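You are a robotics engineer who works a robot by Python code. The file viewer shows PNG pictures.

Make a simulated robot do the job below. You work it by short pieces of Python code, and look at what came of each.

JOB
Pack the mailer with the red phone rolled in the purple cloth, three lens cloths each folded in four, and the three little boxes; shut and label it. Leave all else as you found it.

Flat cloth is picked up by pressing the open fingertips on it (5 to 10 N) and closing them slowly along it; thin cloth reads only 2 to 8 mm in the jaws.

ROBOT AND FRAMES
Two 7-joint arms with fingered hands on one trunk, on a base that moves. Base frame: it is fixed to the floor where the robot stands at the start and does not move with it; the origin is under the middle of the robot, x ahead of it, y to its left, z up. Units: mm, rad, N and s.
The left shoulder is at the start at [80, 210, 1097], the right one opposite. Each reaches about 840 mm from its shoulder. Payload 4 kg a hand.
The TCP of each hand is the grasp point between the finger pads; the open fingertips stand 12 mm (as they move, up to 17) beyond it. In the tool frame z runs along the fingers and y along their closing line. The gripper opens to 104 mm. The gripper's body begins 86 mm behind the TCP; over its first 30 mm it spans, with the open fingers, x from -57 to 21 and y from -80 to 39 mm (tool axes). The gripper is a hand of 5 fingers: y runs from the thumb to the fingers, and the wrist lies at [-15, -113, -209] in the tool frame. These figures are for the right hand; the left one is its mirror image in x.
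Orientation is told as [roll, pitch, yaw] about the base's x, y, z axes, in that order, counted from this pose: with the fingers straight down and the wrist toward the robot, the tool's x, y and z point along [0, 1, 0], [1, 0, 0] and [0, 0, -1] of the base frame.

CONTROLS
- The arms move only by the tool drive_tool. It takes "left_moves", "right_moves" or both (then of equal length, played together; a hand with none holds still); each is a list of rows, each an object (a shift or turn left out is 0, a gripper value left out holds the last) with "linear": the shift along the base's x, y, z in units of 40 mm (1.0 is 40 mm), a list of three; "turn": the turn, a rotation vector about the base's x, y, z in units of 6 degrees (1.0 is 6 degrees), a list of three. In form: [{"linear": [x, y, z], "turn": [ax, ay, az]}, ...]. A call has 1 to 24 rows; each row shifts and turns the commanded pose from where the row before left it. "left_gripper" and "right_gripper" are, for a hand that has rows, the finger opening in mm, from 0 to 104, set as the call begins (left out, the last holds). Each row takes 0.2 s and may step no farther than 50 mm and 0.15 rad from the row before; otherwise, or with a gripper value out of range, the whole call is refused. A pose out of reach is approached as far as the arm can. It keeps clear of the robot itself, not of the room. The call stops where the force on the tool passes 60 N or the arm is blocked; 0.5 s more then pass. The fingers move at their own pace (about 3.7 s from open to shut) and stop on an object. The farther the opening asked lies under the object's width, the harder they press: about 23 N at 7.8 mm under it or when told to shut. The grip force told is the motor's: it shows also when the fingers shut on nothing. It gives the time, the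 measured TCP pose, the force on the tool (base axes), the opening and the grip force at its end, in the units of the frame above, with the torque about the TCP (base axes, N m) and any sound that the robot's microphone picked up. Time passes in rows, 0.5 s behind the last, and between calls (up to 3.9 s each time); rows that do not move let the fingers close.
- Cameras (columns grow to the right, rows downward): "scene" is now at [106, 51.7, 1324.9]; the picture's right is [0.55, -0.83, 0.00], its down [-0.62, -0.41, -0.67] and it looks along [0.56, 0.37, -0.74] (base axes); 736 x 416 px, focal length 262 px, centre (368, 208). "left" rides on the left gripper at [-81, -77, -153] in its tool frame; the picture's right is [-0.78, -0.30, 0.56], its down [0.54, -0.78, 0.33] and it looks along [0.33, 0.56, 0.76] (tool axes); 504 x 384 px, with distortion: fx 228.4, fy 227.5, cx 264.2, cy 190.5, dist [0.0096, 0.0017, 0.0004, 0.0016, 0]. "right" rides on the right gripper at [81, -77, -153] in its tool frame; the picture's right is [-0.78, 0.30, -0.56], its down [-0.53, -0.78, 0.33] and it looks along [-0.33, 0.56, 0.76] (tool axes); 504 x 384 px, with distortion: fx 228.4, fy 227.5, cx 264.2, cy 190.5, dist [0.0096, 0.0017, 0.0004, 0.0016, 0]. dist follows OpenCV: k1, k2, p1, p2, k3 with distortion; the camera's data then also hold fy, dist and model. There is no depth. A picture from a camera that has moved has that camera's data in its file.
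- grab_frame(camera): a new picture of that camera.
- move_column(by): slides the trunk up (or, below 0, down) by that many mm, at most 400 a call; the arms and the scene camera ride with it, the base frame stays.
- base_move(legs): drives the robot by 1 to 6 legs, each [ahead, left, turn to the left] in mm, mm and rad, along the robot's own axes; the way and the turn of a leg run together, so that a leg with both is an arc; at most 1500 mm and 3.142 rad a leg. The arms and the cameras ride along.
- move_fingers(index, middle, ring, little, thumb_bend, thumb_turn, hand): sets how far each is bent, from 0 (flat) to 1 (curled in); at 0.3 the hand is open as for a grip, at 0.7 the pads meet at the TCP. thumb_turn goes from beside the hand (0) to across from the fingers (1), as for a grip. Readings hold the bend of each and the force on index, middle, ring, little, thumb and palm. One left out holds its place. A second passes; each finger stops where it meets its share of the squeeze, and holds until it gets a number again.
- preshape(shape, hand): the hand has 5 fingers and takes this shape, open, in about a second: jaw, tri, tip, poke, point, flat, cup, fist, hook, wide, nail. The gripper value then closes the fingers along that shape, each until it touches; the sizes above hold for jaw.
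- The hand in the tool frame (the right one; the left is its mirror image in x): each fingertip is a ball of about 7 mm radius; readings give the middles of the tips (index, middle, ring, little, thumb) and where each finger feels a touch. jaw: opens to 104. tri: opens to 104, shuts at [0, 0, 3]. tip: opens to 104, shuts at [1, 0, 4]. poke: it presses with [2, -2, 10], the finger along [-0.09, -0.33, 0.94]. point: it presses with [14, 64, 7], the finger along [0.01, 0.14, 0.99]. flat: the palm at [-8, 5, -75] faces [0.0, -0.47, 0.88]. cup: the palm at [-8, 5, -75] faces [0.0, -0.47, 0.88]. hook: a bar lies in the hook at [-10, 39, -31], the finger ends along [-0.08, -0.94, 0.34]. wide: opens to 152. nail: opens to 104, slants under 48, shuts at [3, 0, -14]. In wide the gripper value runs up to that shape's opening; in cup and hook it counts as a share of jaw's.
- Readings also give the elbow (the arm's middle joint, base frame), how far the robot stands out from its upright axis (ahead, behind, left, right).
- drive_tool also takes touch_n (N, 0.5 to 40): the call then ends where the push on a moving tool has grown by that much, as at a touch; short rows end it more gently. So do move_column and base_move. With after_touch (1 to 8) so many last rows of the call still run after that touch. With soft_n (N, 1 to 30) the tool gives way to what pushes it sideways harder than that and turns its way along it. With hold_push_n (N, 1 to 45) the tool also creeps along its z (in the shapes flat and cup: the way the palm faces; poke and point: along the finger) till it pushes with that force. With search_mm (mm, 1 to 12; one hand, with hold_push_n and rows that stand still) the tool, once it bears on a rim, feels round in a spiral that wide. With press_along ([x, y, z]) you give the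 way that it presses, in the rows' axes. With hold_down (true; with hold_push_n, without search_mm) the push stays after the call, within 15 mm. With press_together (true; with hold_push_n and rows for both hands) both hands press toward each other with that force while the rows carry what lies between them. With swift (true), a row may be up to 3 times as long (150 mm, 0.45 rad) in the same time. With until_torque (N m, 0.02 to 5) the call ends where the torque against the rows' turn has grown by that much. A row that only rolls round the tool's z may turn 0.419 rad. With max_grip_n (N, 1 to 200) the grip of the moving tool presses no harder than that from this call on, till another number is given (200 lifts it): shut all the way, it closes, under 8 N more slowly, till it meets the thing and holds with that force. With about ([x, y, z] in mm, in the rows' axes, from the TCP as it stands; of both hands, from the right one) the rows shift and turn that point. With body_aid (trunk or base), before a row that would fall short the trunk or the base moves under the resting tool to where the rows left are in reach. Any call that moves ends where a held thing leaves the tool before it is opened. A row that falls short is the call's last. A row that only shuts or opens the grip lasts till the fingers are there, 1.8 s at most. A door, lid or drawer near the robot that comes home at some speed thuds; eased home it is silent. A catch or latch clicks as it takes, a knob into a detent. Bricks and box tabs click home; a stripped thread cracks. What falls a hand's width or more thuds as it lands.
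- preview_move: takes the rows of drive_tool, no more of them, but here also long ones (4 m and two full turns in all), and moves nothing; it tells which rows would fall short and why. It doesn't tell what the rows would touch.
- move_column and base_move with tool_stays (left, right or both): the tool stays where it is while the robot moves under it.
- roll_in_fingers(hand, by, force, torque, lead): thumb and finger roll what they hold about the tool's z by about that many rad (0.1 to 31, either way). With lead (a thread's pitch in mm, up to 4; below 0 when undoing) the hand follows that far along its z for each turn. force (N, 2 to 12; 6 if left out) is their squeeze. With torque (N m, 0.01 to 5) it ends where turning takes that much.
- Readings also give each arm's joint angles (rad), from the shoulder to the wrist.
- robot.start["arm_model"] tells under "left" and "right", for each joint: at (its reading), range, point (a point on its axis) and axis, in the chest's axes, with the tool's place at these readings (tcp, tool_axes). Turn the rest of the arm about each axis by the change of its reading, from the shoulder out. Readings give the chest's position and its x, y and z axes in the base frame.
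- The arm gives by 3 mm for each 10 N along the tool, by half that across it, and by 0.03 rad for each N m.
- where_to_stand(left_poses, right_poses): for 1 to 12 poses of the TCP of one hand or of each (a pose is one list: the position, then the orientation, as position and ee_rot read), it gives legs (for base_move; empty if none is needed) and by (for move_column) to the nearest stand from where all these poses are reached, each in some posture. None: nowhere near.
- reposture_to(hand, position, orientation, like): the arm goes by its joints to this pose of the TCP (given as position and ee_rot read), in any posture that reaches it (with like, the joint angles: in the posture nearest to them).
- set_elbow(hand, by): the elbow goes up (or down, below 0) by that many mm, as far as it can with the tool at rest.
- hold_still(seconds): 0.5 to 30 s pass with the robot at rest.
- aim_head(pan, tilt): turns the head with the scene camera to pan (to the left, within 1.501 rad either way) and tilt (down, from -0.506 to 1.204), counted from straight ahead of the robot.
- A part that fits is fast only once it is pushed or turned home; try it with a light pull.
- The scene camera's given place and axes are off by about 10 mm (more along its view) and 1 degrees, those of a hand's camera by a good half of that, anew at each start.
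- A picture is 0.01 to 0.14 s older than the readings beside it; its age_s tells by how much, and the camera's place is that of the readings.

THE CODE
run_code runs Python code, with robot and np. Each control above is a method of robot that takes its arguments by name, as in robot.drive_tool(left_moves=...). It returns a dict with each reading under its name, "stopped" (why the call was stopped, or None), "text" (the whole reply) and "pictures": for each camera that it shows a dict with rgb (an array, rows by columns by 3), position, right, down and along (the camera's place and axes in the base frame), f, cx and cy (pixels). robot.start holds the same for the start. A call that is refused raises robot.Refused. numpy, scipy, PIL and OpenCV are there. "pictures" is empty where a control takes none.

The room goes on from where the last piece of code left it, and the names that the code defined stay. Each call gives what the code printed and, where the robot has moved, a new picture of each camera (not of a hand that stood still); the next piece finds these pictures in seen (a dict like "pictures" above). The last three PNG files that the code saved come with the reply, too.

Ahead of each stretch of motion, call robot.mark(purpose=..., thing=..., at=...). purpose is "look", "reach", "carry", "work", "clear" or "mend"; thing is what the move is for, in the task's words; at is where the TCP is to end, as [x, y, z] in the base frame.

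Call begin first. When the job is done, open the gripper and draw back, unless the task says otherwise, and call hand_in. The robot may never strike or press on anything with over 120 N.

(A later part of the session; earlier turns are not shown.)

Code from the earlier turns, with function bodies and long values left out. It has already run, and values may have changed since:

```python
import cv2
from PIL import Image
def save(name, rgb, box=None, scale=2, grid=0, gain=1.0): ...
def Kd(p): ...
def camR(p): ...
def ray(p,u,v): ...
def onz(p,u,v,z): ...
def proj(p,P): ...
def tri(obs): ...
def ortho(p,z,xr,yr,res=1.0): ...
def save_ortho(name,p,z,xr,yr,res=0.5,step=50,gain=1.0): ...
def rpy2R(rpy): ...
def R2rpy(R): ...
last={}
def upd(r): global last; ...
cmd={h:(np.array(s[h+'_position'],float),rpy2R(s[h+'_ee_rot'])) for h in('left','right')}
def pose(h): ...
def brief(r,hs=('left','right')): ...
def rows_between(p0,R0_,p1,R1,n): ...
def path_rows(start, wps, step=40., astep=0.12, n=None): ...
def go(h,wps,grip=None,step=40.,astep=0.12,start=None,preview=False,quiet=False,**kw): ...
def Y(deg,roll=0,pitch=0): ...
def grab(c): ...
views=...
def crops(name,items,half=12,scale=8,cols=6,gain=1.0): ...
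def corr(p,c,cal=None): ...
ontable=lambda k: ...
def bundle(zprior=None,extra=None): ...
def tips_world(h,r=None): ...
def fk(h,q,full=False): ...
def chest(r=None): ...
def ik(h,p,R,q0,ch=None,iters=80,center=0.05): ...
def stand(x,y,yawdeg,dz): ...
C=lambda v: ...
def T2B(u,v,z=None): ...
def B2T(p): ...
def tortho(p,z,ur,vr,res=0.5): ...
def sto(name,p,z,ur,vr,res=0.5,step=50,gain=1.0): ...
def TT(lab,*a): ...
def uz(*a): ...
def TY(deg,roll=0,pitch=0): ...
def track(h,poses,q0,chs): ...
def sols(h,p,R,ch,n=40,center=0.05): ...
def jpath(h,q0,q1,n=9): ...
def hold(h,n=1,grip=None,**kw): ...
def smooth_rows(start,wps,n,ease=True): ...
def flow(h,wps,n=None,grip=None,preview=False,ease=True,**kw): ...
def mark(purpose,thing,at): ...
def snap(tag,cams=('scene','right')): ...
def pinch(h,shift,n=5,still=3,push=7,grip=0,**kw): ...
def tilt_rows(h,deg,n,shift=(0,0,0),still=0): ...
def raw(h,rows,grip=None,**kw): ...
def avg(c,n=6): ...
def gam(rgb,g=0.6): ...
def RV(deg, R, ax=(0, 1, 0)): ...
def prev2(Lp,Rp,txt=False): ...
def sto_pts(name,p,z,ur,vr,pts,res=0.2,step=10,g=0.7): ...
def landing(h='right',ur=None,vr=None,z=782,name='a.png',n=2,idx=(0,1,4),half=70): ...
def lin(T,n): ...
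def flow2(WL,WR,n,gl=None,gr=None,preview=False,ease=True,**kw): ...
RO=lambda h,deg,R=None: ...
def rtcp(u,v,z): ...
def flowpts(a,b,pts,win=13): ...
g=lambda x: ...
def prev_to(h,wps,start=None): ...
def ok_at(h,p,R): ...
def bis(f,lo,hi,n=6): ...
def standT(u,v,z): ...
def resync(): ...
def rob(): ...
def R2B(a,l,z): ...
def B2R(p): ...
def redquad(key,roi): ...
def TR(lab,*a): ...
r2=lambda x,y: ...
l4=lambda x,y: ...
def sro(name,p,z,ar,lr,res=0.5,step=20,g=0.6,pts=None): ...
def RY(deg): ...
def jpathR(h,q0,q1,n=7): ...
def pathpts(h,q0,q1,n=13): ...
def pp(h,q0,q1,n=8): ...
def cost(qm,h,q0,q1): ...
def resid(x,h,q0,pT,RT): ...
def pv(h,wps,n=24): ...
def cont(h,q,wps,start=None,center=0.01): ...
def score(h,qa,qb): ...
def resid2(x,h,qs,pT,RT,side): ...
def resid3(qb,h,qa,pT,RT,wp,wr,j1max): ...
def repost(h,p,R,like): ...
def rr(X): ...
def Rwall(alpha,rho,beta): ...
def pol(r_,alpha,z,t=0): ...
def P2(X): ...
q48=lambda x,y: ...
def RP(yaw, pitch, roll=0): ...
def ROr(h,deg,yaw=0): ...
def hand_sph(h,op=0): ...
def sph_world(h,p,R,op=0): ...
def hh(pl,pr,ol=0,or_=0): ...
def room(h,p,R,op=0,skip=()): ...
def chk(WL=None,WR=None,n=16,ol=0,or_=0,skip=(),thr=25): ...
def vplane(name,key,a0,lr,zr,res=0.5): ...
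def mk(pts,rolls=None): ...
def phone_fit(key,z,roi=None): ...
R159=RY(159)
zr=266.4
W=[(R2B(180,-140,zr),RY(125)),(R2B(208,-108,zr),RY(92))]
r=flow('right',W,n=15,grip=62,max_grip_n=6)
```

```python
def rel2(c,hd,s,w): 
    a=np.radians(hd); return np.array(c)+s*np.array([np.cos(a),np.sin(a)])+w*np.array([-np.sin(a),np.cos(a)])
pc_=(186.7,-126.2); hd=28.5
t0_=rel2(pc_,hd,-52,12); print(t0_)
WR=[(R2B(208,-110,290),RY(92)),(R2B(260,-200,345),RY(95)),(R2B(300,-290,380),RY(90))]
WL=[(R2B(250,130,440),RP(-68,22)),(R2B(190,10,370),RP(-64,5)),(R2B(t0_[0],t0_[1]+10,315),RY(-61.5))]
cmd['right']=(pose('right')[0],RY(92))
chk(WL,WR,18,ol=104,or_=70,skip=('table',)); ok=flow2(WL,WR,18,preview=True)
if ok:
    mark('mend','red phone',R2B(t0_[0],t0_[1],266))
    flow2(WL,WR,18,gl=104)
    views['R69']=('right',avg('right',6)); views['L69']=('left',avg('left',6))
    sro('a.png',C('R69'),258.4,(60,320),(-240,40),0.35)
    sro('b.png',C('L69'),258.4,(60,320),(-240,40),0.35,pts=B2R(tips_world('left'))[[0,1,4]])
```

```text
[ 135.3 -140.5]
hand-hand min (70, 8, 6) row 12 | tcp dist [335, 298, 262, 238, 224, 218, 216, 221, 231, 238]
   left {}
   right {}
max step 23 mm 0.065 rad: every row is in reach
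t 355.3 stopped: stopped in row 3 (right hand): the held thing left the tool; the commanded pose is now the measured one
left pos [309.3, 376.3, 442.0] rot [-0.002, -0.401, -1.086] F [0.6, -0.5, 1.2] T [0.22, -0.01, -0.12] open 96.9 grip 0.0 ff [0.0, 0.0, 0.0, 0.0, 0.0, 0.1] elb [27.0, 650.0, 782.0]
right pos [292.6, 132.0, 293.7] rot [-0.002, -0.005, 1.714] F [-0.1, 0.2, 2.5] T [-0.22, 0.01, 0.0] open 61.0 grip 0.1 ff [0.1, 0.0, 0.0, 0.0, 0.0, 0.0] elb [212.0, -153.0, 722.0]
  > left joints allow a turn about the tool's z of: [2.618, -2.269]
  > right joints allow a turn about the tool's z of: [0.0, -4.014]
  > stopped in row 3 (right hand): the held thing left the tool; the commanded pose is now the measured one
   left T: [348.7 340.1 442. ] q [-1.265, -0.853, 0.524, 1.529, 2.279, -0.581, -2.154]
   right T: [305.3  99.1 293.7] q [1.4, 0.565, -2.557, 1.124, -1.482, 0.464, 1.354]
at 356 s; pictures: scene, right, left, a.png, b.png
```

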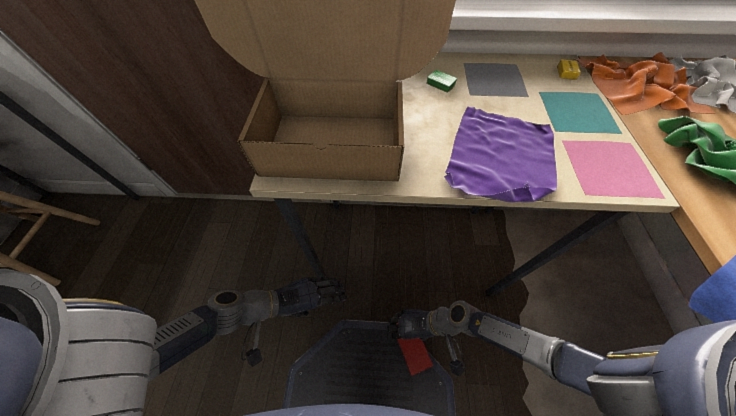

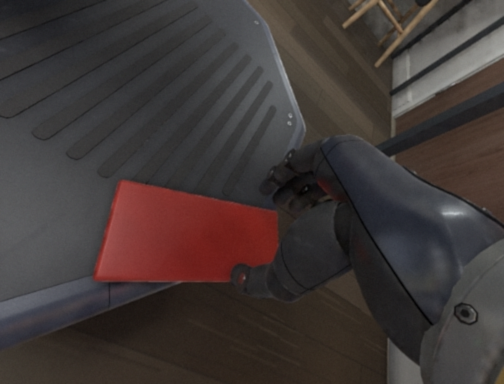

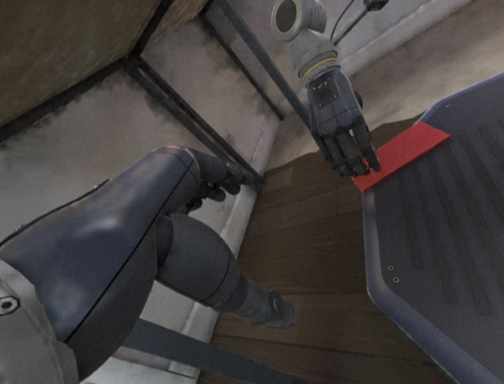

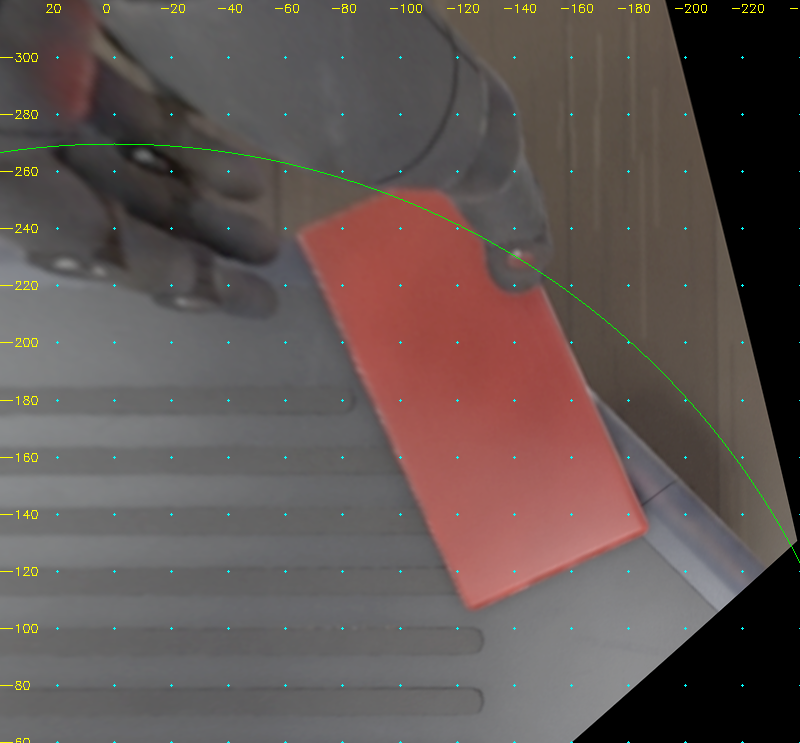

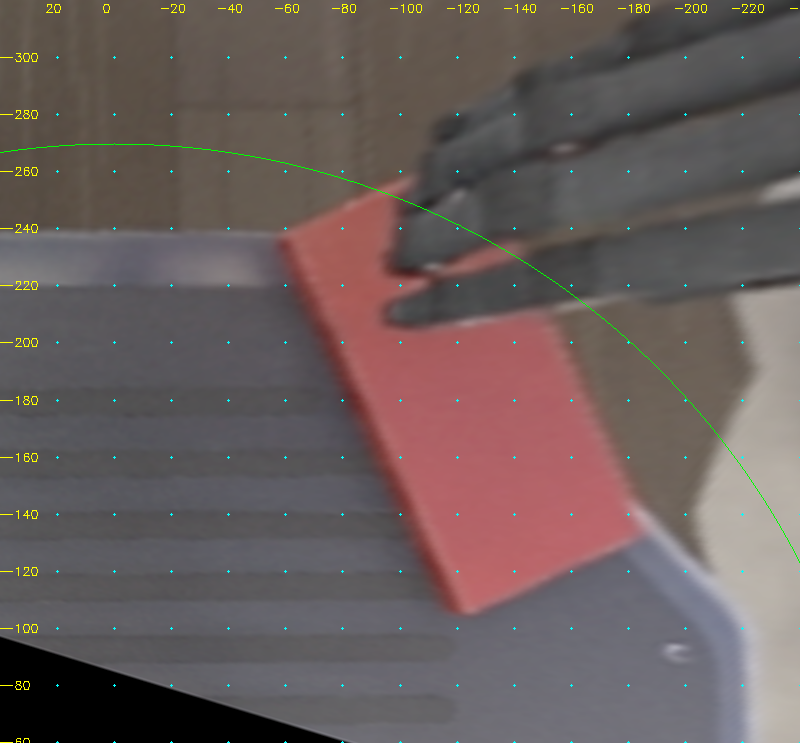

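```python
import inspect
for c,k in (('scene','S70'),('left','L70'),('right','R70')):
    views[k]=(c,avg(c,4))
a=gam(views['S70'][1]['rgb'],0.7); b=gam(views['L70'][1]['rgb'],0.6); c=gam(views['R70'][1]['rgb'],0.6)
Image.fromarray(cv2.resize(a,None,fx=1.5,fy=1.5)).save('s.png')
Image.fromarray(np.hstack([b,c])).resize((1512,576)).save('lr.png')
sro('top.png',C('R70'),258.4,(40,320),(-260,60),0.4)
print(B2R(last['left_position']),B2R(last['right_position']),last['stands out'],last['chest position'],last['trunk travel left (down, up)'])
```

```text
[251.4 131.  442. ] [ 209.7 -110.2  293.7] [320.0, 270.0, 510.0, 460.0] [74.2, 219.3, 965.8] [-341.0, 499.0]
at 359 s; pictures: s.png, lr.png, top.png
```

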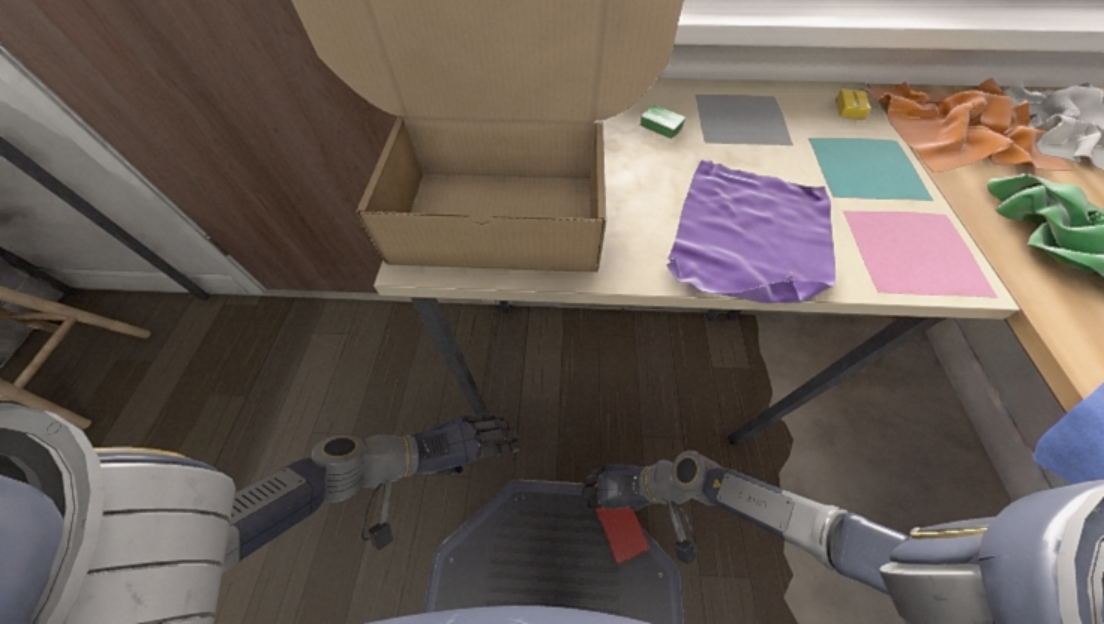

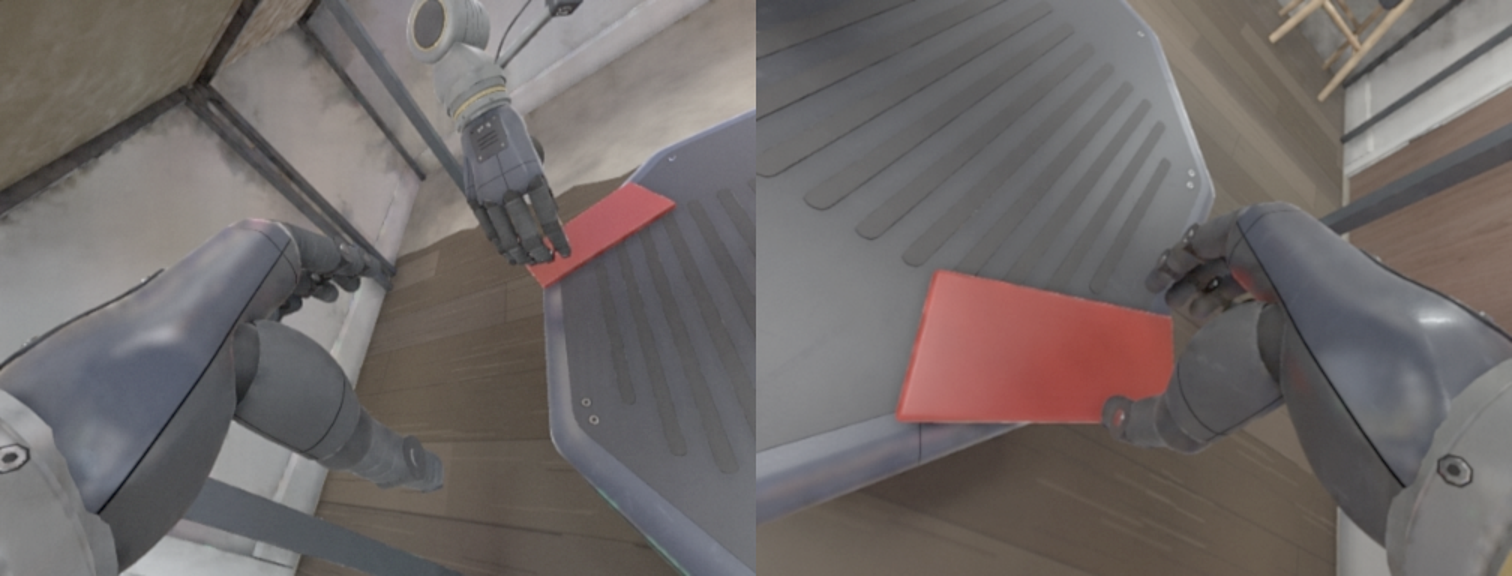

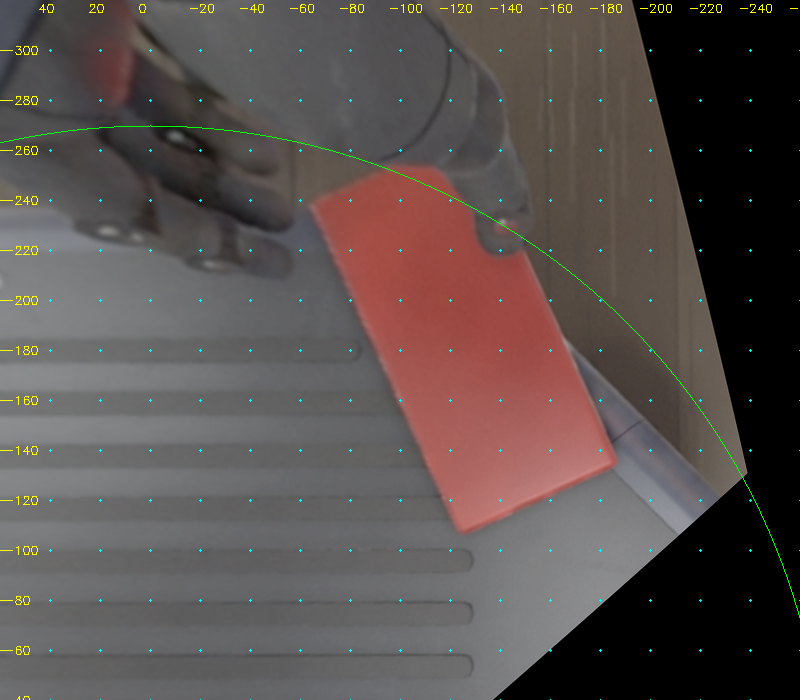

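```python
resync()
WR=[(R2B(260,-200,345),RY(95)),(R2B(300,-290,380),RY(90))]
WL=[(R2B(190,10,370),RP(-64,5)),(R2B(135,-130,315),RY(-65))]
flow2(WL,WR,14,preview=True)
chk(WL,WR,14,104,61)
print(last['left_fingertips'],last['left_opening'])
c=np.array([187,-125.]);hd=25
for s in (-73,-55,0,35,73):
    print(s,rel2(c,hd,s,-35),rel2(c,hd,s,35))
```

```text
max step 25 mm 0.052 rad: every row is in reach
hand-hand min (71, 6, 7) row 7 | tcp dist [286, 261, 235, 219, 214, 219, 230, 239]
   left {}
   right {}
[[-5.9, 59.2, 3.3], [11.3, 59.4, 4.4], [26.9, 58.6, 0.1], [41.9, 54.2, -17.0], [0.1, -59.1, 0.3]] 96.9
-73 [ 135.6 -187.6] [ 106.  -124.1]
-55 [ 151.9 -180. ] [ 122.4 -116.5]
0 [ 201.8 -156.7] [172.2 -93.3]
35 [ 233.5 -141.9] [203.9 -78.5]
73 [ 268.  -125.9] [238.4 -62.4]
at 361 s; pictures: scene
```

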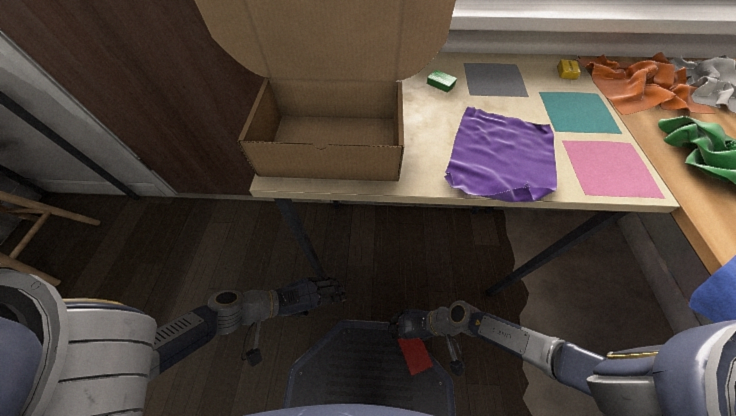

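```python
piv=rel2(c,25,35,0)
def arcwp(h_,s=-60,w=0,z=266.4,yaw=None):
    cc=piv-35*np.array([np.cos(np.radians(h_)),np.sin(np.radians(h_))])
    p=rel2(cc,h_,s,w); return (R2B(p[0],p[1],z),RY(h_-90 if yaw is None else yaw))
WL=[(R2B(190,10,370),RP(-64,5)),(R2B(135,-140,305),RY(-65)),arcwp(25,w=6,z=280),arcwp(25,w=6),arcwp(25,w=18)]+[arcwp(h_,w=18) for h_ in (15,5,-5,-15,-25)]
for k in range(2,len(WL)+1):
    print(k,B2R(WL[k-1][0]),pv('left',WL[:k]))
```

```text
2 [ 135. -140.  305.] every row is in reach
3 [ 130.1 -144.9  280. ] every row is in reach
4 [ 130.1 -144.9  266.4] every row is in reach
5 [ 125.  -134.   266.4] every row is in reach
6 [ 122.3 -117.4  266.4] every row is in reach
7 [ 122.5 -100.6  266.4] every row is in reach
8 [125.7 -84.  266.4] every row is in reach
9 [131.6 -68.2 266.4] every row is in reach
10 [140.2 -53.7 266.4] every row is in reach
at 363 s; pictures: scene
```

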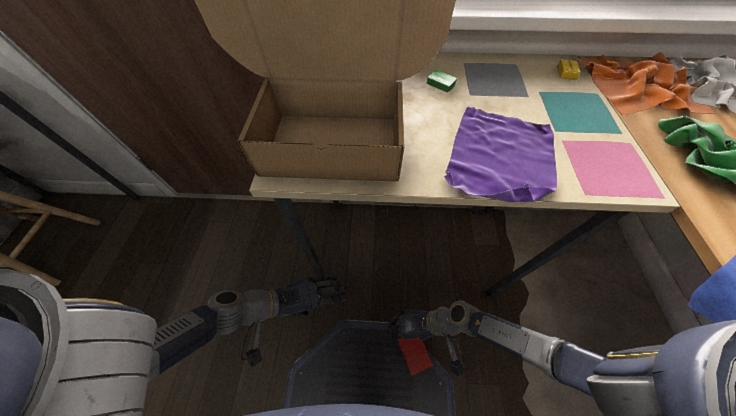

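```python
WL=[(R2B(190,10,370),RP(-64,5)),(R2B(137,-132,312),RY(-65)),arcwp(25,w=4,z=285)]
chk(WL,WR,16,104,61)
mark('mend','red phone',WL[-1][0])
r=flow2(WL,WR,16,gl=104,gr=80)
for c_,k in (('left','L71'),('right','R71')):
    views[k]=(c_,avg(c_,4))
tp=[B2R(x) for x in tips_world('left')]
print(np.array(tp))
sro('top.png',C('L71'),258.4,(40,320),(-260,60),0.4,pts=tp)
sro('top2.png',C('R71'),258.4,(40,320),(-260,60),0.4,pts=tp)
```

```text
hand-hand min (52, 12, 6) row 11 | tcp dist [286, 261, 233, 214, 203, 197, 202, 220, 241]
   left {}
   right {}
t 367.8 stopped: None
left pos [218.5, 87.9, 285.1] rot [-0.002, 0.002, -1.031] F [-0.7, -0.7, 0.0] T [0.12, -0.19, 0.05] open 96.9 grip 0.0 ff [0.0, 0.0, 0.1, 0.0, 0.1, 0.0] elb [129.0, 437.0, 665.0]
right pos [400.6, -37.8, 379.8] rot [0.0, -0.003, 1.674] F [-1.0, 0.3, -1.8] T [-0.01, -0.02, -0.02] open 79.3 grip 0.0 ff [0.1, 0.1, 0.0, 0.1, 0.0, 0.0] elb [214.0, -222.0, 790.0]
  > left joints allow a turn about the tool's z of: [0.0, -1.222]
  > right joints allow a turn about the tool's z of: [0.873, -3.316]
   left T: [226.8  63.4 285.1] q [-1.576, 0.063, 0.082, 0.841, 2.484, 0.358, -2.227]
   right T: [394.  -81.5 379.8] q [1.449, 0.904, -2.225, 1.147, -1.243, 0.906, 1.136]
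[[ 151.1 -202.6  281.7]
 [ 166.8 -195.5  280.6]
 [ 180.6 -188.2  284.8]
 [ 194.4 -179.5  302.8]
 [ 106.5  -92.9  284.9]]
at 368 s; pictures: scene, right, left, top.png, top2.png
```

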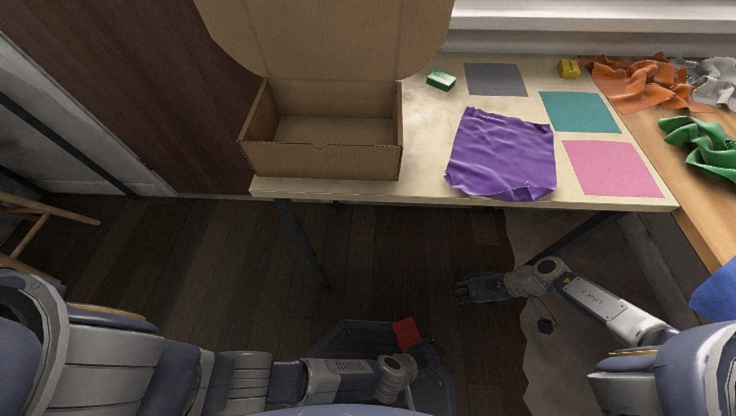

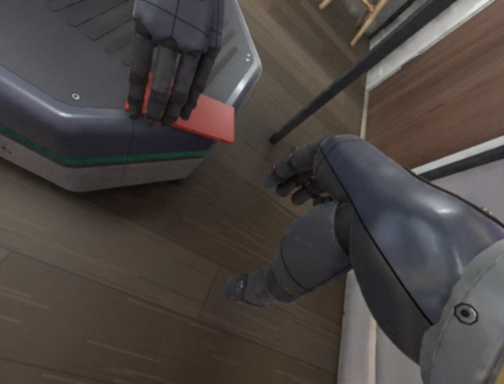

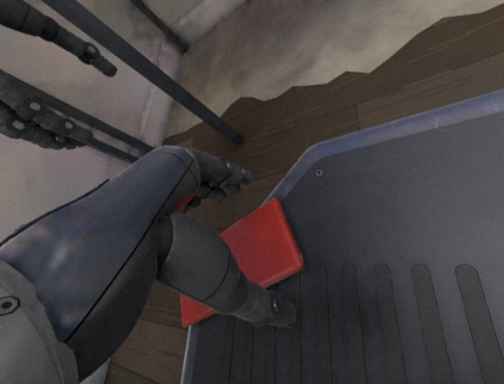

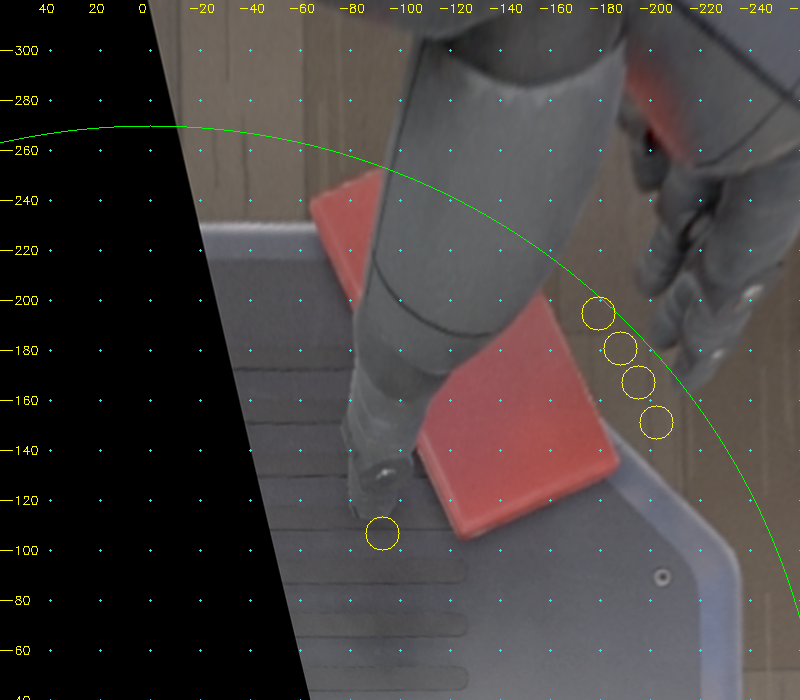

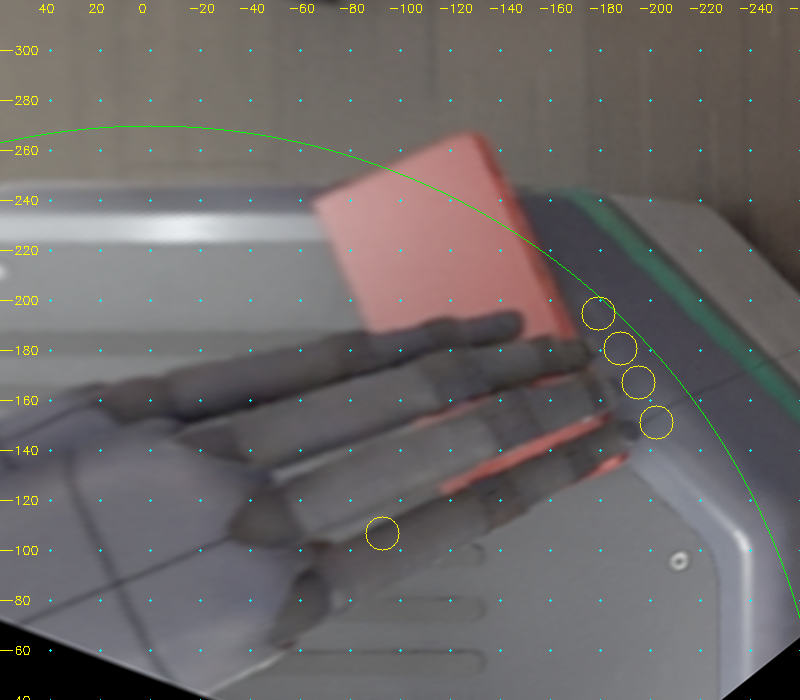

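```python
W=[arcwp(25,w=6,z=267),arcwp(25,w=18)]+[arcwp(h_,w=18) for h_ in (15,5)]
ok=flow('left',W,16,preview=True)
if ok:
    mark('mend','red phone',W[-1][0])
    r=flow('left',W,16)
    views['L72']=('left',avg('left',4)); views['R72']=('right',avg('right',4))
    tp=[B2R(x) for x in tips_world('left')]
    print(np.array(tp), r.get('left_touch'))
    sro('top.png',C('L72'),258.4,(40,320),(-260,60),0.4,pts=tp)
    sro('top2.png',C('R72'),258.4,(40,320),(-260,60),0.4,pts=tp)
```

```text
16 rows, max step 10 mm 0.030 rad: every row is in reach
t 376.4 stopped: None
left pos [205.8, 132.5, 267.5] rot [0.005, -0.003, -1.381] F [0.8, -2.9, 4.8] T [0.06, -0.4, 0.17] open 97.3 grip 0.0 ff [0.1, 5.8, 0.0, 0.0, 0.0, 0.1] elb [249.0, 453.0, 690.0]
  > left joints allow a turn about the tool's z of: [1.396, -1.396]
   T: [219.1 109.1 267.5] q [-0.108, 0.37, -2.117, 0.859, 2.478, 0.264, -1.689]
[[ 122.7 -160.3  264.3]
 [ 139.8 -159.   263.3]
 [ 155.3 -156.9  267.7]
 [ 171.1 -153.3  285.8]
 [ 118.4  -41.9  267. ]] [None, [8.4, 61.5, 11.0], None, None, None]
at 377 s; pictures: scene, left, top.png, top2.png
```

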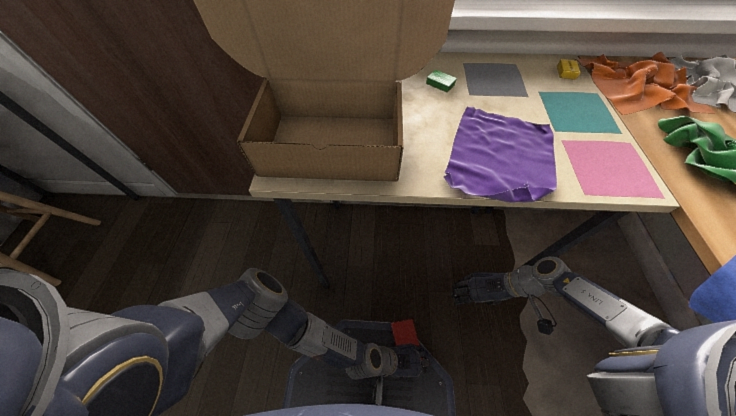

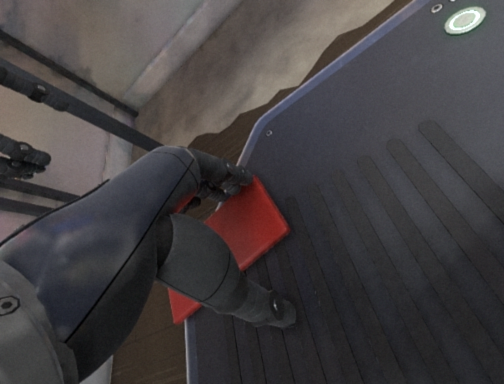

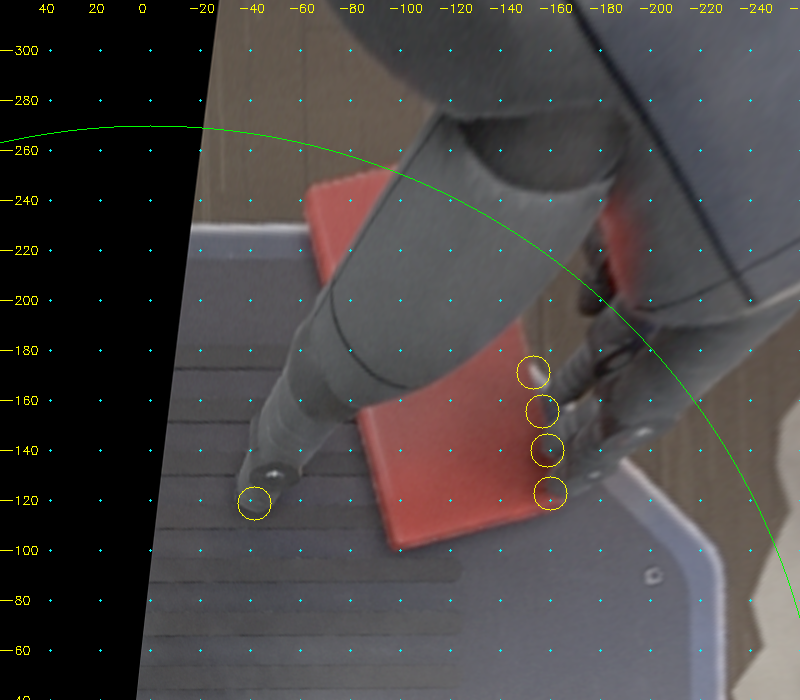

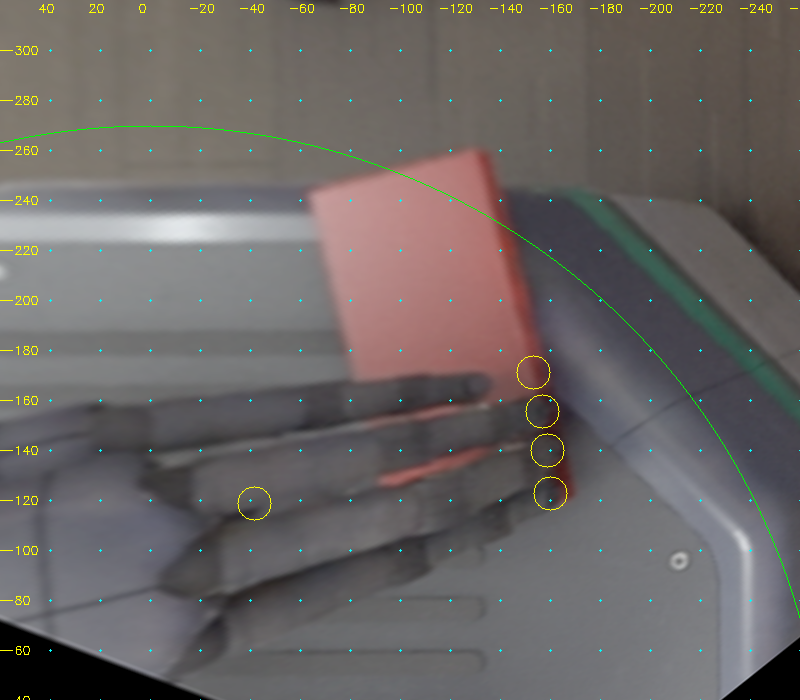

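```python
c=np.array([180.3,-114.5]); hd=13.6
def onph(c,hd,s,w,z): 
    p=rel2(c,hd,s,w); return (R2B(p[0],p[1],z),RY(hd-90))
p0=cmd['left']
W0=[(p0[0]+[0,0,12],p0[1]),onph(c,hd,-45,0,280),onph(c,hd,-45,0,267)]
print(pv('left',W0))
for az in (-14,-7,0,7,14):
    ct=250*np.array([np.cos(np.radians(az)),np.sin(np.radians(az))])
    W1=W0+[onph(ct,az,-45,0,267)]
    W2=W1+[onph(ct,az,-30,0,285),onph(ct,az,38,0,280),onph(ct,az,38,0,255)]
    print(az,pv('left',W1),'|',pv('left',W2))
```

```text
every row is in reach
-14 every row is in reach | every row is in reach
-7 every row is in reach | every row is in reach
0 every row is in reach | every row is in reach
7 every row is in reach | every row is in reach
14 left hand would fall short: row 21, 22, 23, 24 (row 21: joint 3 at its end (1 is at the shoulder); short by 10.0 mm and 0.0 rad; another posture of the arm reaches the la | left hand would fall short: row 12, 13, 14, 15, 16, 24 (row 12: joint 3 at its end (1 is at the shoulder); short by 4.0 mm and 0.0 rad; another posture of the arm reaches
at 379 s; pictures: scene
```

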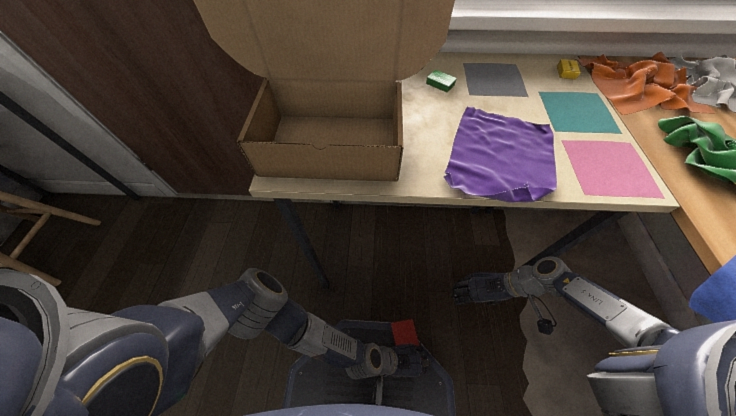

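```python
W0=[(p0[0]+[0,0,14],p0[1]),onph(c,hd,-43,0,281),onph(c,hd,-43,0,277)]
mark('mend','red phone',W0[-1][0])
r=flow('left',W0,11,grip=38)
views['L73']=('left',avg('left',4)); views['R73']=('right',avg('right',4))
tp=[B2R(x) for x in tips_world('left')]
print(np.array(tp), r.get('left_touch'))
sro('top.png',C('L73'),258.4,(40,320),(-260,60),0.4,pts=tp)
sro('top2.png',C('R73'),258.4,(40,320),(-260,60),0.4,pts=tp)
```

```text
t 382.1 stopped: None
left pos [223.6, 111.4, 277.2] rot [0.0, 0.002, -1.232] F [0.0, 0.8, -0.4] T [-0.2, -0.12, -0.25] open 37.9 grip 0.1 ff [0.0, 0.0, 0.0, 0.1, 0.0, 0.1] elb [253.0, 437.0, 692.0]
  > left joints allow a turn about the tool's z of: [1.396, -1.571]
   T: [234.5  86.2 277.2] q [-0.246, 0.387, -1.995, 0.86, 2.616, 0.368, -1.681]
[[ 139.4 -150.6  273.1]
 [ 155.8 -148.4  273.2]
 [ 171.4 -143.7  276.9]
 [ 187.4 -141.5  289.4]
 [ 131.7  -97.   275.1]] None
at 382 s; pictures: scene, left, top.png, top2.png
```

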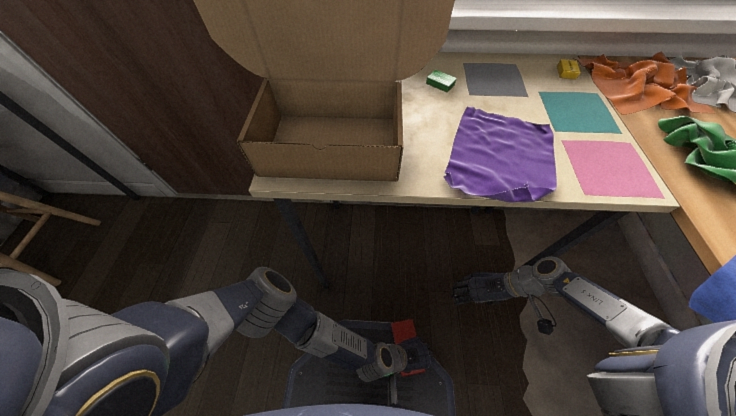

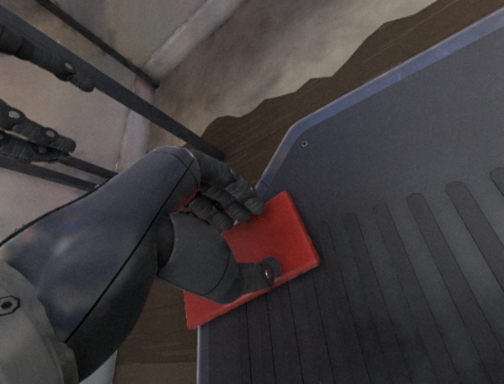

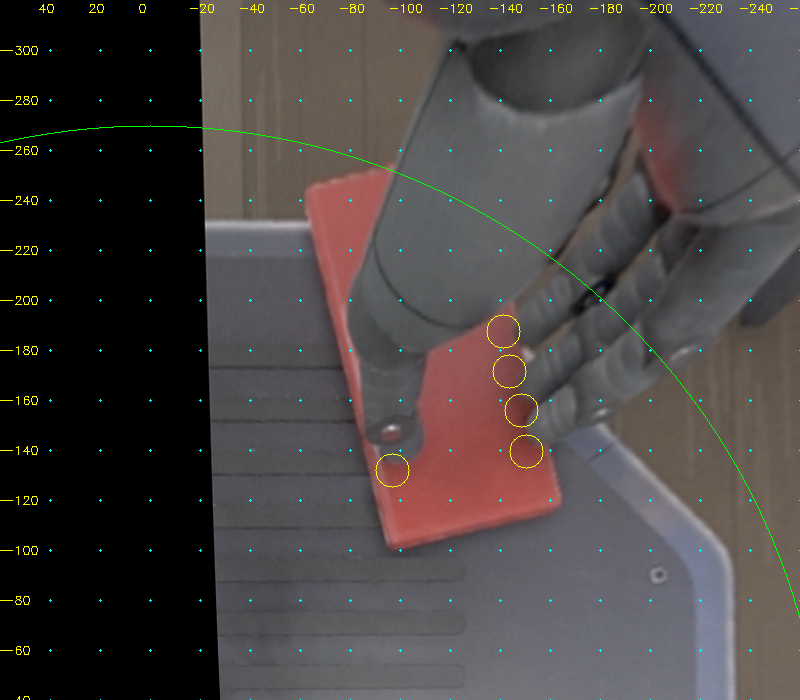

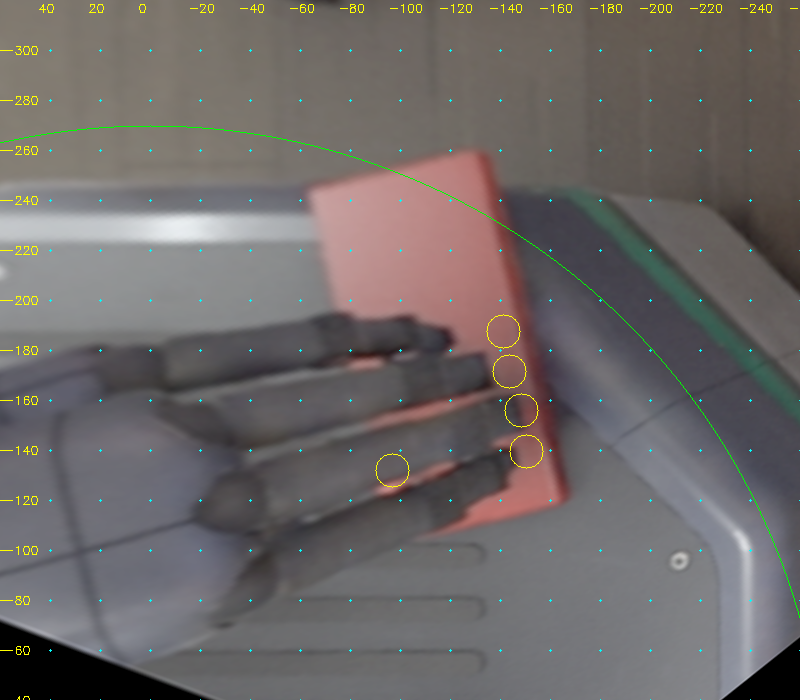

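```python
c=np.array([181,-113.5]); hd=13.3
def onph(c,hd,s,w,z,pitch=0): 
    p=rel2(c,hd,s,w); return (R2B(p[0],p[1],z),RP(hd-90,pitch))
W=[onph(c,hd,-43,0,266.2,2)]
ok=flow('left',W,5,preview=True)
mark('mend','red phone',W[-1][0])
r=flow('left',W,5)
print(r.get('left_touch'), np.array([B2R(x) for x in tips_world('left')]))
```

```text
5 rows, max step 3 mm 0.010 rad: every row is in reach
t 383.6 stopped: None
left pos [222.9, 111.7, 269.9] rot [-0.002, -0.021, -1.236] F [0.0, 2.0, 18.2] T [0.49, -0.04, -0.05] open 38.7 grip 0.0 ff [0.0, 0.0, 0.0, 0.0, 18.0, 0.0] elb [239.0, 441.0, 686.0]
  > left joints allow a turn about the tool's z of: [1.396, -1.571]
   T: [233.8  86.6 269.9] q [-0.234, 0.339, -1.932, 0.808, 2.468, 0.318, -1.62]
[None, None, None, None, [-3.3, -29.9, 10.8]] [[ 138.7 -150.3  266.5]
 [ 154.8 -146.1  266.2]
 [ 170.7 -143.5  270.2]
 [ 186.7 -141.1  282.7]
 [ 132.6  -95.7  267.8]]
at 384 s; pictures: scene, left
```

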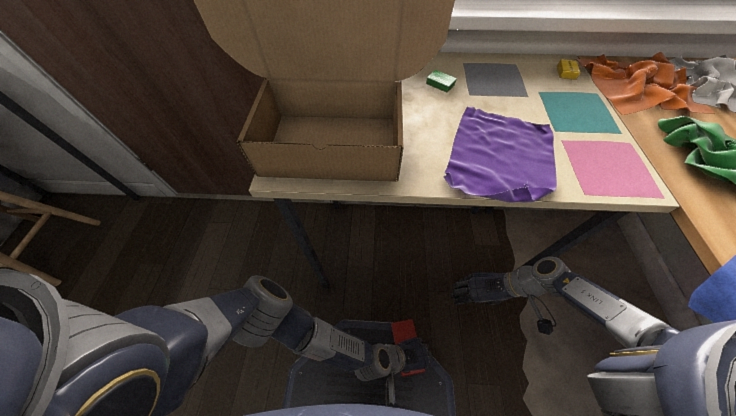

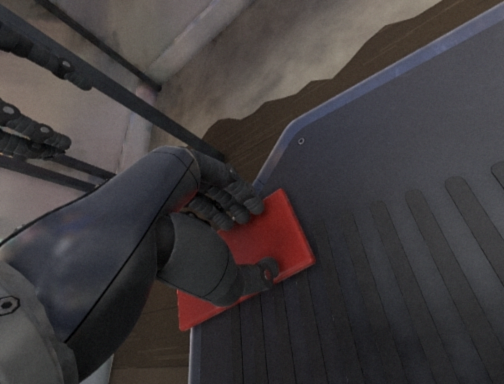

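```python
W=[onph(c,hd,-43,0,267.3,-1.7)]
r=flow('left',W,3)
print(r.get('left_touch'), np.array([B2R(x) for x in tips_world('left')]))
```

```text
t 384.7 stopped: None
left pos [223.9, 110.6, 270.2] rot [-0.004, 0.023, -1.237] F [-1.2, 0.8, 7.8] T [-0.06, -0.41, 0.19] open 37.8 grip 0.0 ff [6.0, 0.7, 0.0, 0.1, 0.0, 0.1] elb [255.0, 428.0, 692.0]
  > left joints allow a turn about the tool's z of: [1.222, -1.396]
   T: [234.7  85.4 270.2] q [-0.323, 0.396, -1.953, 0.813, 2.662, 0.347, -1.686]
[[-10.3, 26.6, 11.3], [7.1, 24.6, 11.8], None, None, None] [[ 139.2 -149.9  265.6]
 [ 155.6 -147.1  265.4]
 [ 171.5 -144.7  269.3]
 [ 187.7 -142.8  281.7]
 [ 131.6  -98.6  267.8]]
at 385 s; pictures: scene
```

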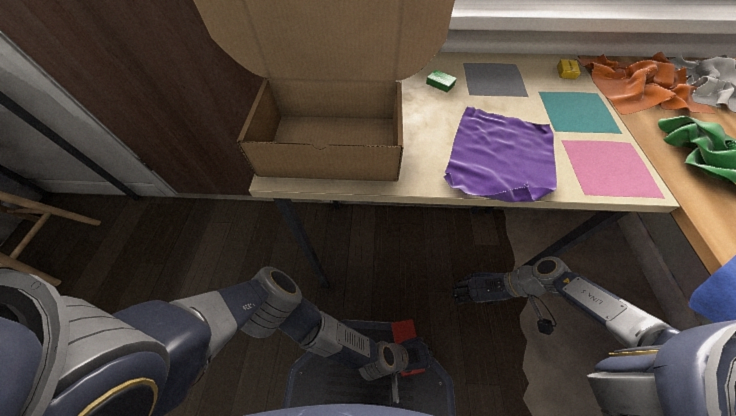

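```python
c1=np.array([205,-45.]); h1=4
W=[onph(c1,h1,-43,0,267.0,-0.9)]
ok=flow('left',W,12,preview=True)
mark('mend','red phone',W[-1][0])
r=flow('left',W,12)
print(r.get('left_touch'))
views['L74']=('left',avg('left',4)); views['R74']=('right',avg('right',4))
tp=[B2R(x) for x in tips_world('left')]
print(np.array(tp))
sro('top.png',C('L74'),258.4,(80,360),(-200,120),0.4,pts=tp)
sro('top2.png',C('R74'),258.4,(80,360),(-200,120),0.4,pts=tp)
```

```text
12 rows, max step 7 mm 0.015 rad: every row is in reach
t 387.5 stopped: None
left pos [239.0, 188.8, 268.1] rot [0.0, 0.017, -1.4] F [2.2, 1.0, 0.7] T [0.1, 0.17, 0.03] open 39.0 grip 0.0 ff [0.1, 0.0, 0.0, 0.0, 0.0, 0.0] elb [269.0, 495.0, 705.0]
  > left joints allow a turn about the tool's z of: [1.745, -2.443]
   T: [258.3 161.4 268.1] q [0.209, 0.471, -2.384, 0.946, 2.403, 0.18, -1.637]
None
[[158.1 -73.4 263.6]
 [174.8 -73.3 263.5]
 [190.9 -73.4 267.4]
 [207.1 -74.2 279.9]
 [160.6 -21.7 266.5]]
at 387 s; pictures: scene, left, top.png, top2.png
```

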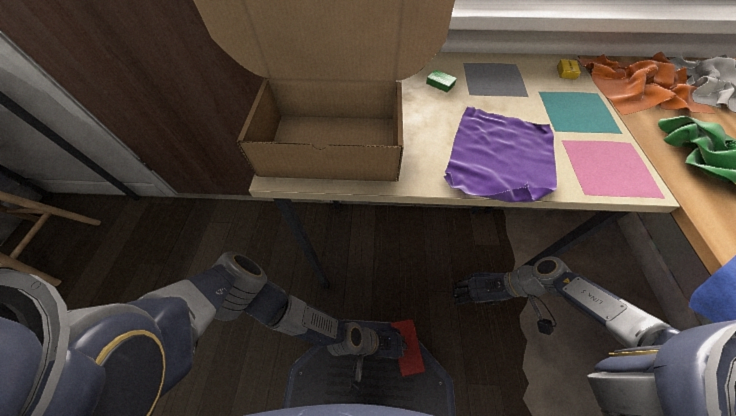

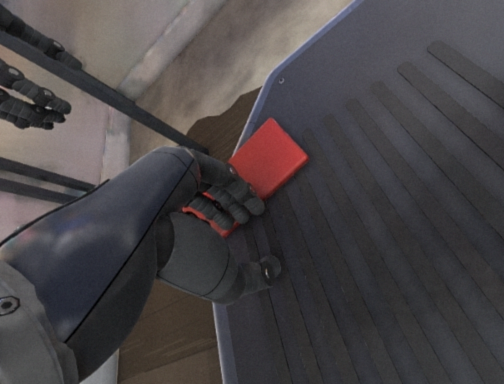

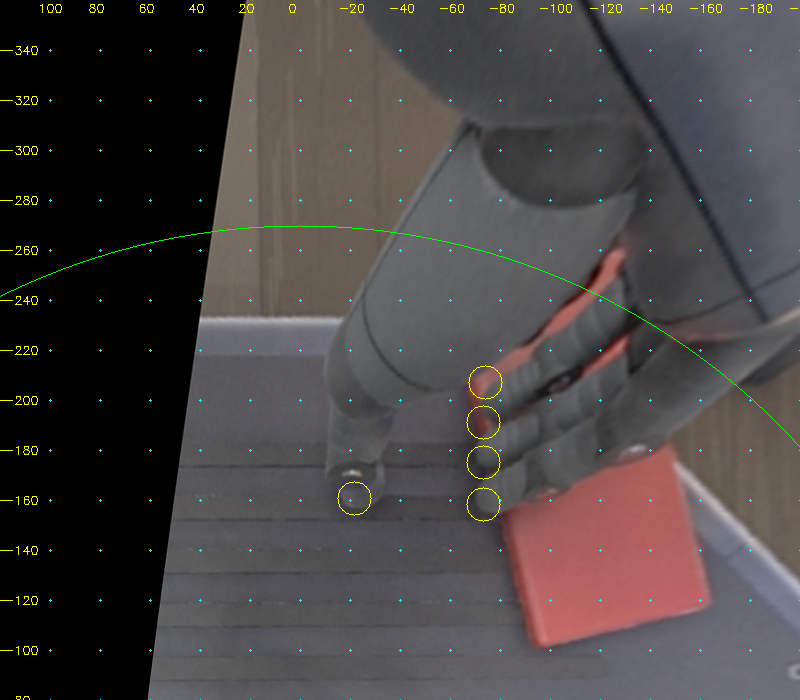

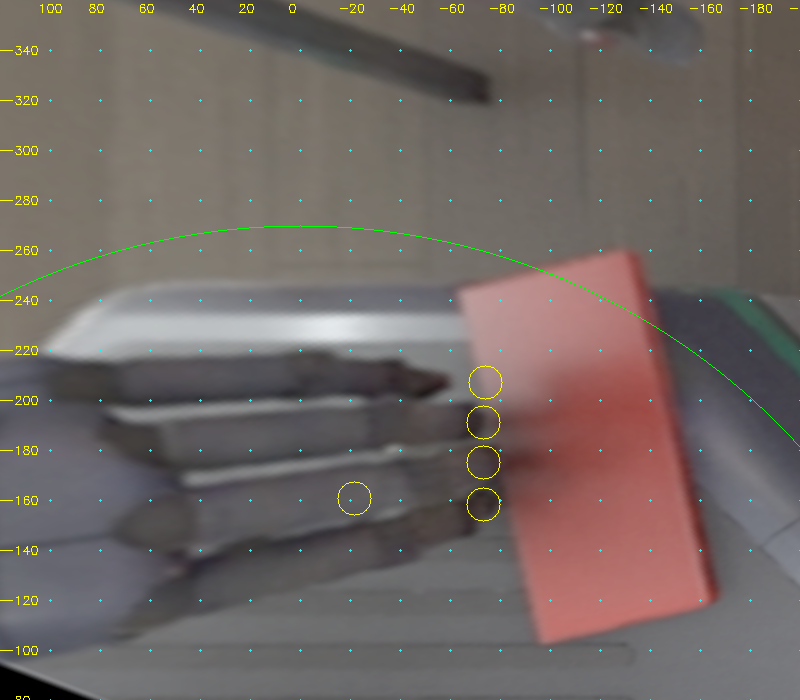

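```python
c=np.array([181,-113.5]); hd=13.3
piv=rel2(c,hd,61,14)
def cen(h_): return rel2(piv,h_,-61,-14)
p0=cmd['left']
W0=[(p0[0]+[0,0,15],p0[1]),onph(c,hd,-60,8,283),onph(c,hd,-60,8,276)]
W1=[onph(c,hd,-60,9,266.4),onph(c,hd,-60,20,266.4)]+[onph(cen(h_),h_,-60,23,266.4) for h_ in (5,-5,-15,-23)]
print(cen(-23),pv('left',W0+W1))
chk(W0+W1,None,24,104,80)
mark('mend','red phone',W1[-1][0])
r=flow('left',W0,12,grip=104)
r=flow('left',W1,20)
print(r.get('left_touch'))
views['L75']=('left',avg('left',4)); views['R75']=('right',avg('right',4))
tp=[B2R(x) for x in tips_world('left')]
print(np.array(tp))
sro('top.png',C('L75'),258.4,(80,360),(-200,120),0.4,pts=tp)
sro('top2.png',C('R75'),258.4,(80,360),(-200,120),0.4,pts=tp)
```

```text
[175.5 -74.9] every row is in reach
hand-hand min (121, 13, 6) row 6 | tcp dist [301, 294, 280, 268, 272, 287, 295, 303, 310, 316, 322, 328, 331]
   left {}
   right {}
t 390.3 stopped: None
left pos [205.5, 113.5, 277.4] rot [0.0, 0.002, -1.236] F [-1.1, -0.9, 2.2] T [0.38, -0.35, 0.19] open 98.1 grip 0.0 ff [0.1, 0.0, 0.0, 0.0, 0.0, 0.0] elb [240.0, 444.0, 686.0]
  > left joints allow a turn about the tool's z of: [1.571, -1.571]
   T: [216.7  90.3 277.4] q [-0.202, 0.342, -1.998, 0.883, 2.587, 0.391, -1.714]
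t 394.6 stopped: None
left pos [204.7, 203.3, 268.5] rot [0.002, 0.0, -1.868] F [-0.2, -0.7, 0.9] T [-0.06, -0.09, 0.05] open 97.6 grip 0.0 ff [0.1, 1.9, 0.0, 0.0, 0.0, 0.0] elb [276.0, 498.0, 710.0]
  > left joints allow a turn about the tool's z of: [1.92, -0.524]
   T: [225.8 179.6 268.5] q [0.209, 0.501, -2.386, 0.929, 2.166, -0.133, -1.759]
[None, [8.4, 59.9, 11.3], None, None, None]
[[101.7 -81.1 266.4]
 [117.6 -88.7 264.2]
 [131.6 -94.9 268.5]
 [147.2 -99.4 287.1]
 [152.4  24.7 266.6]]
at 395 s; pictures: scene, left, top.png, top2.png
```

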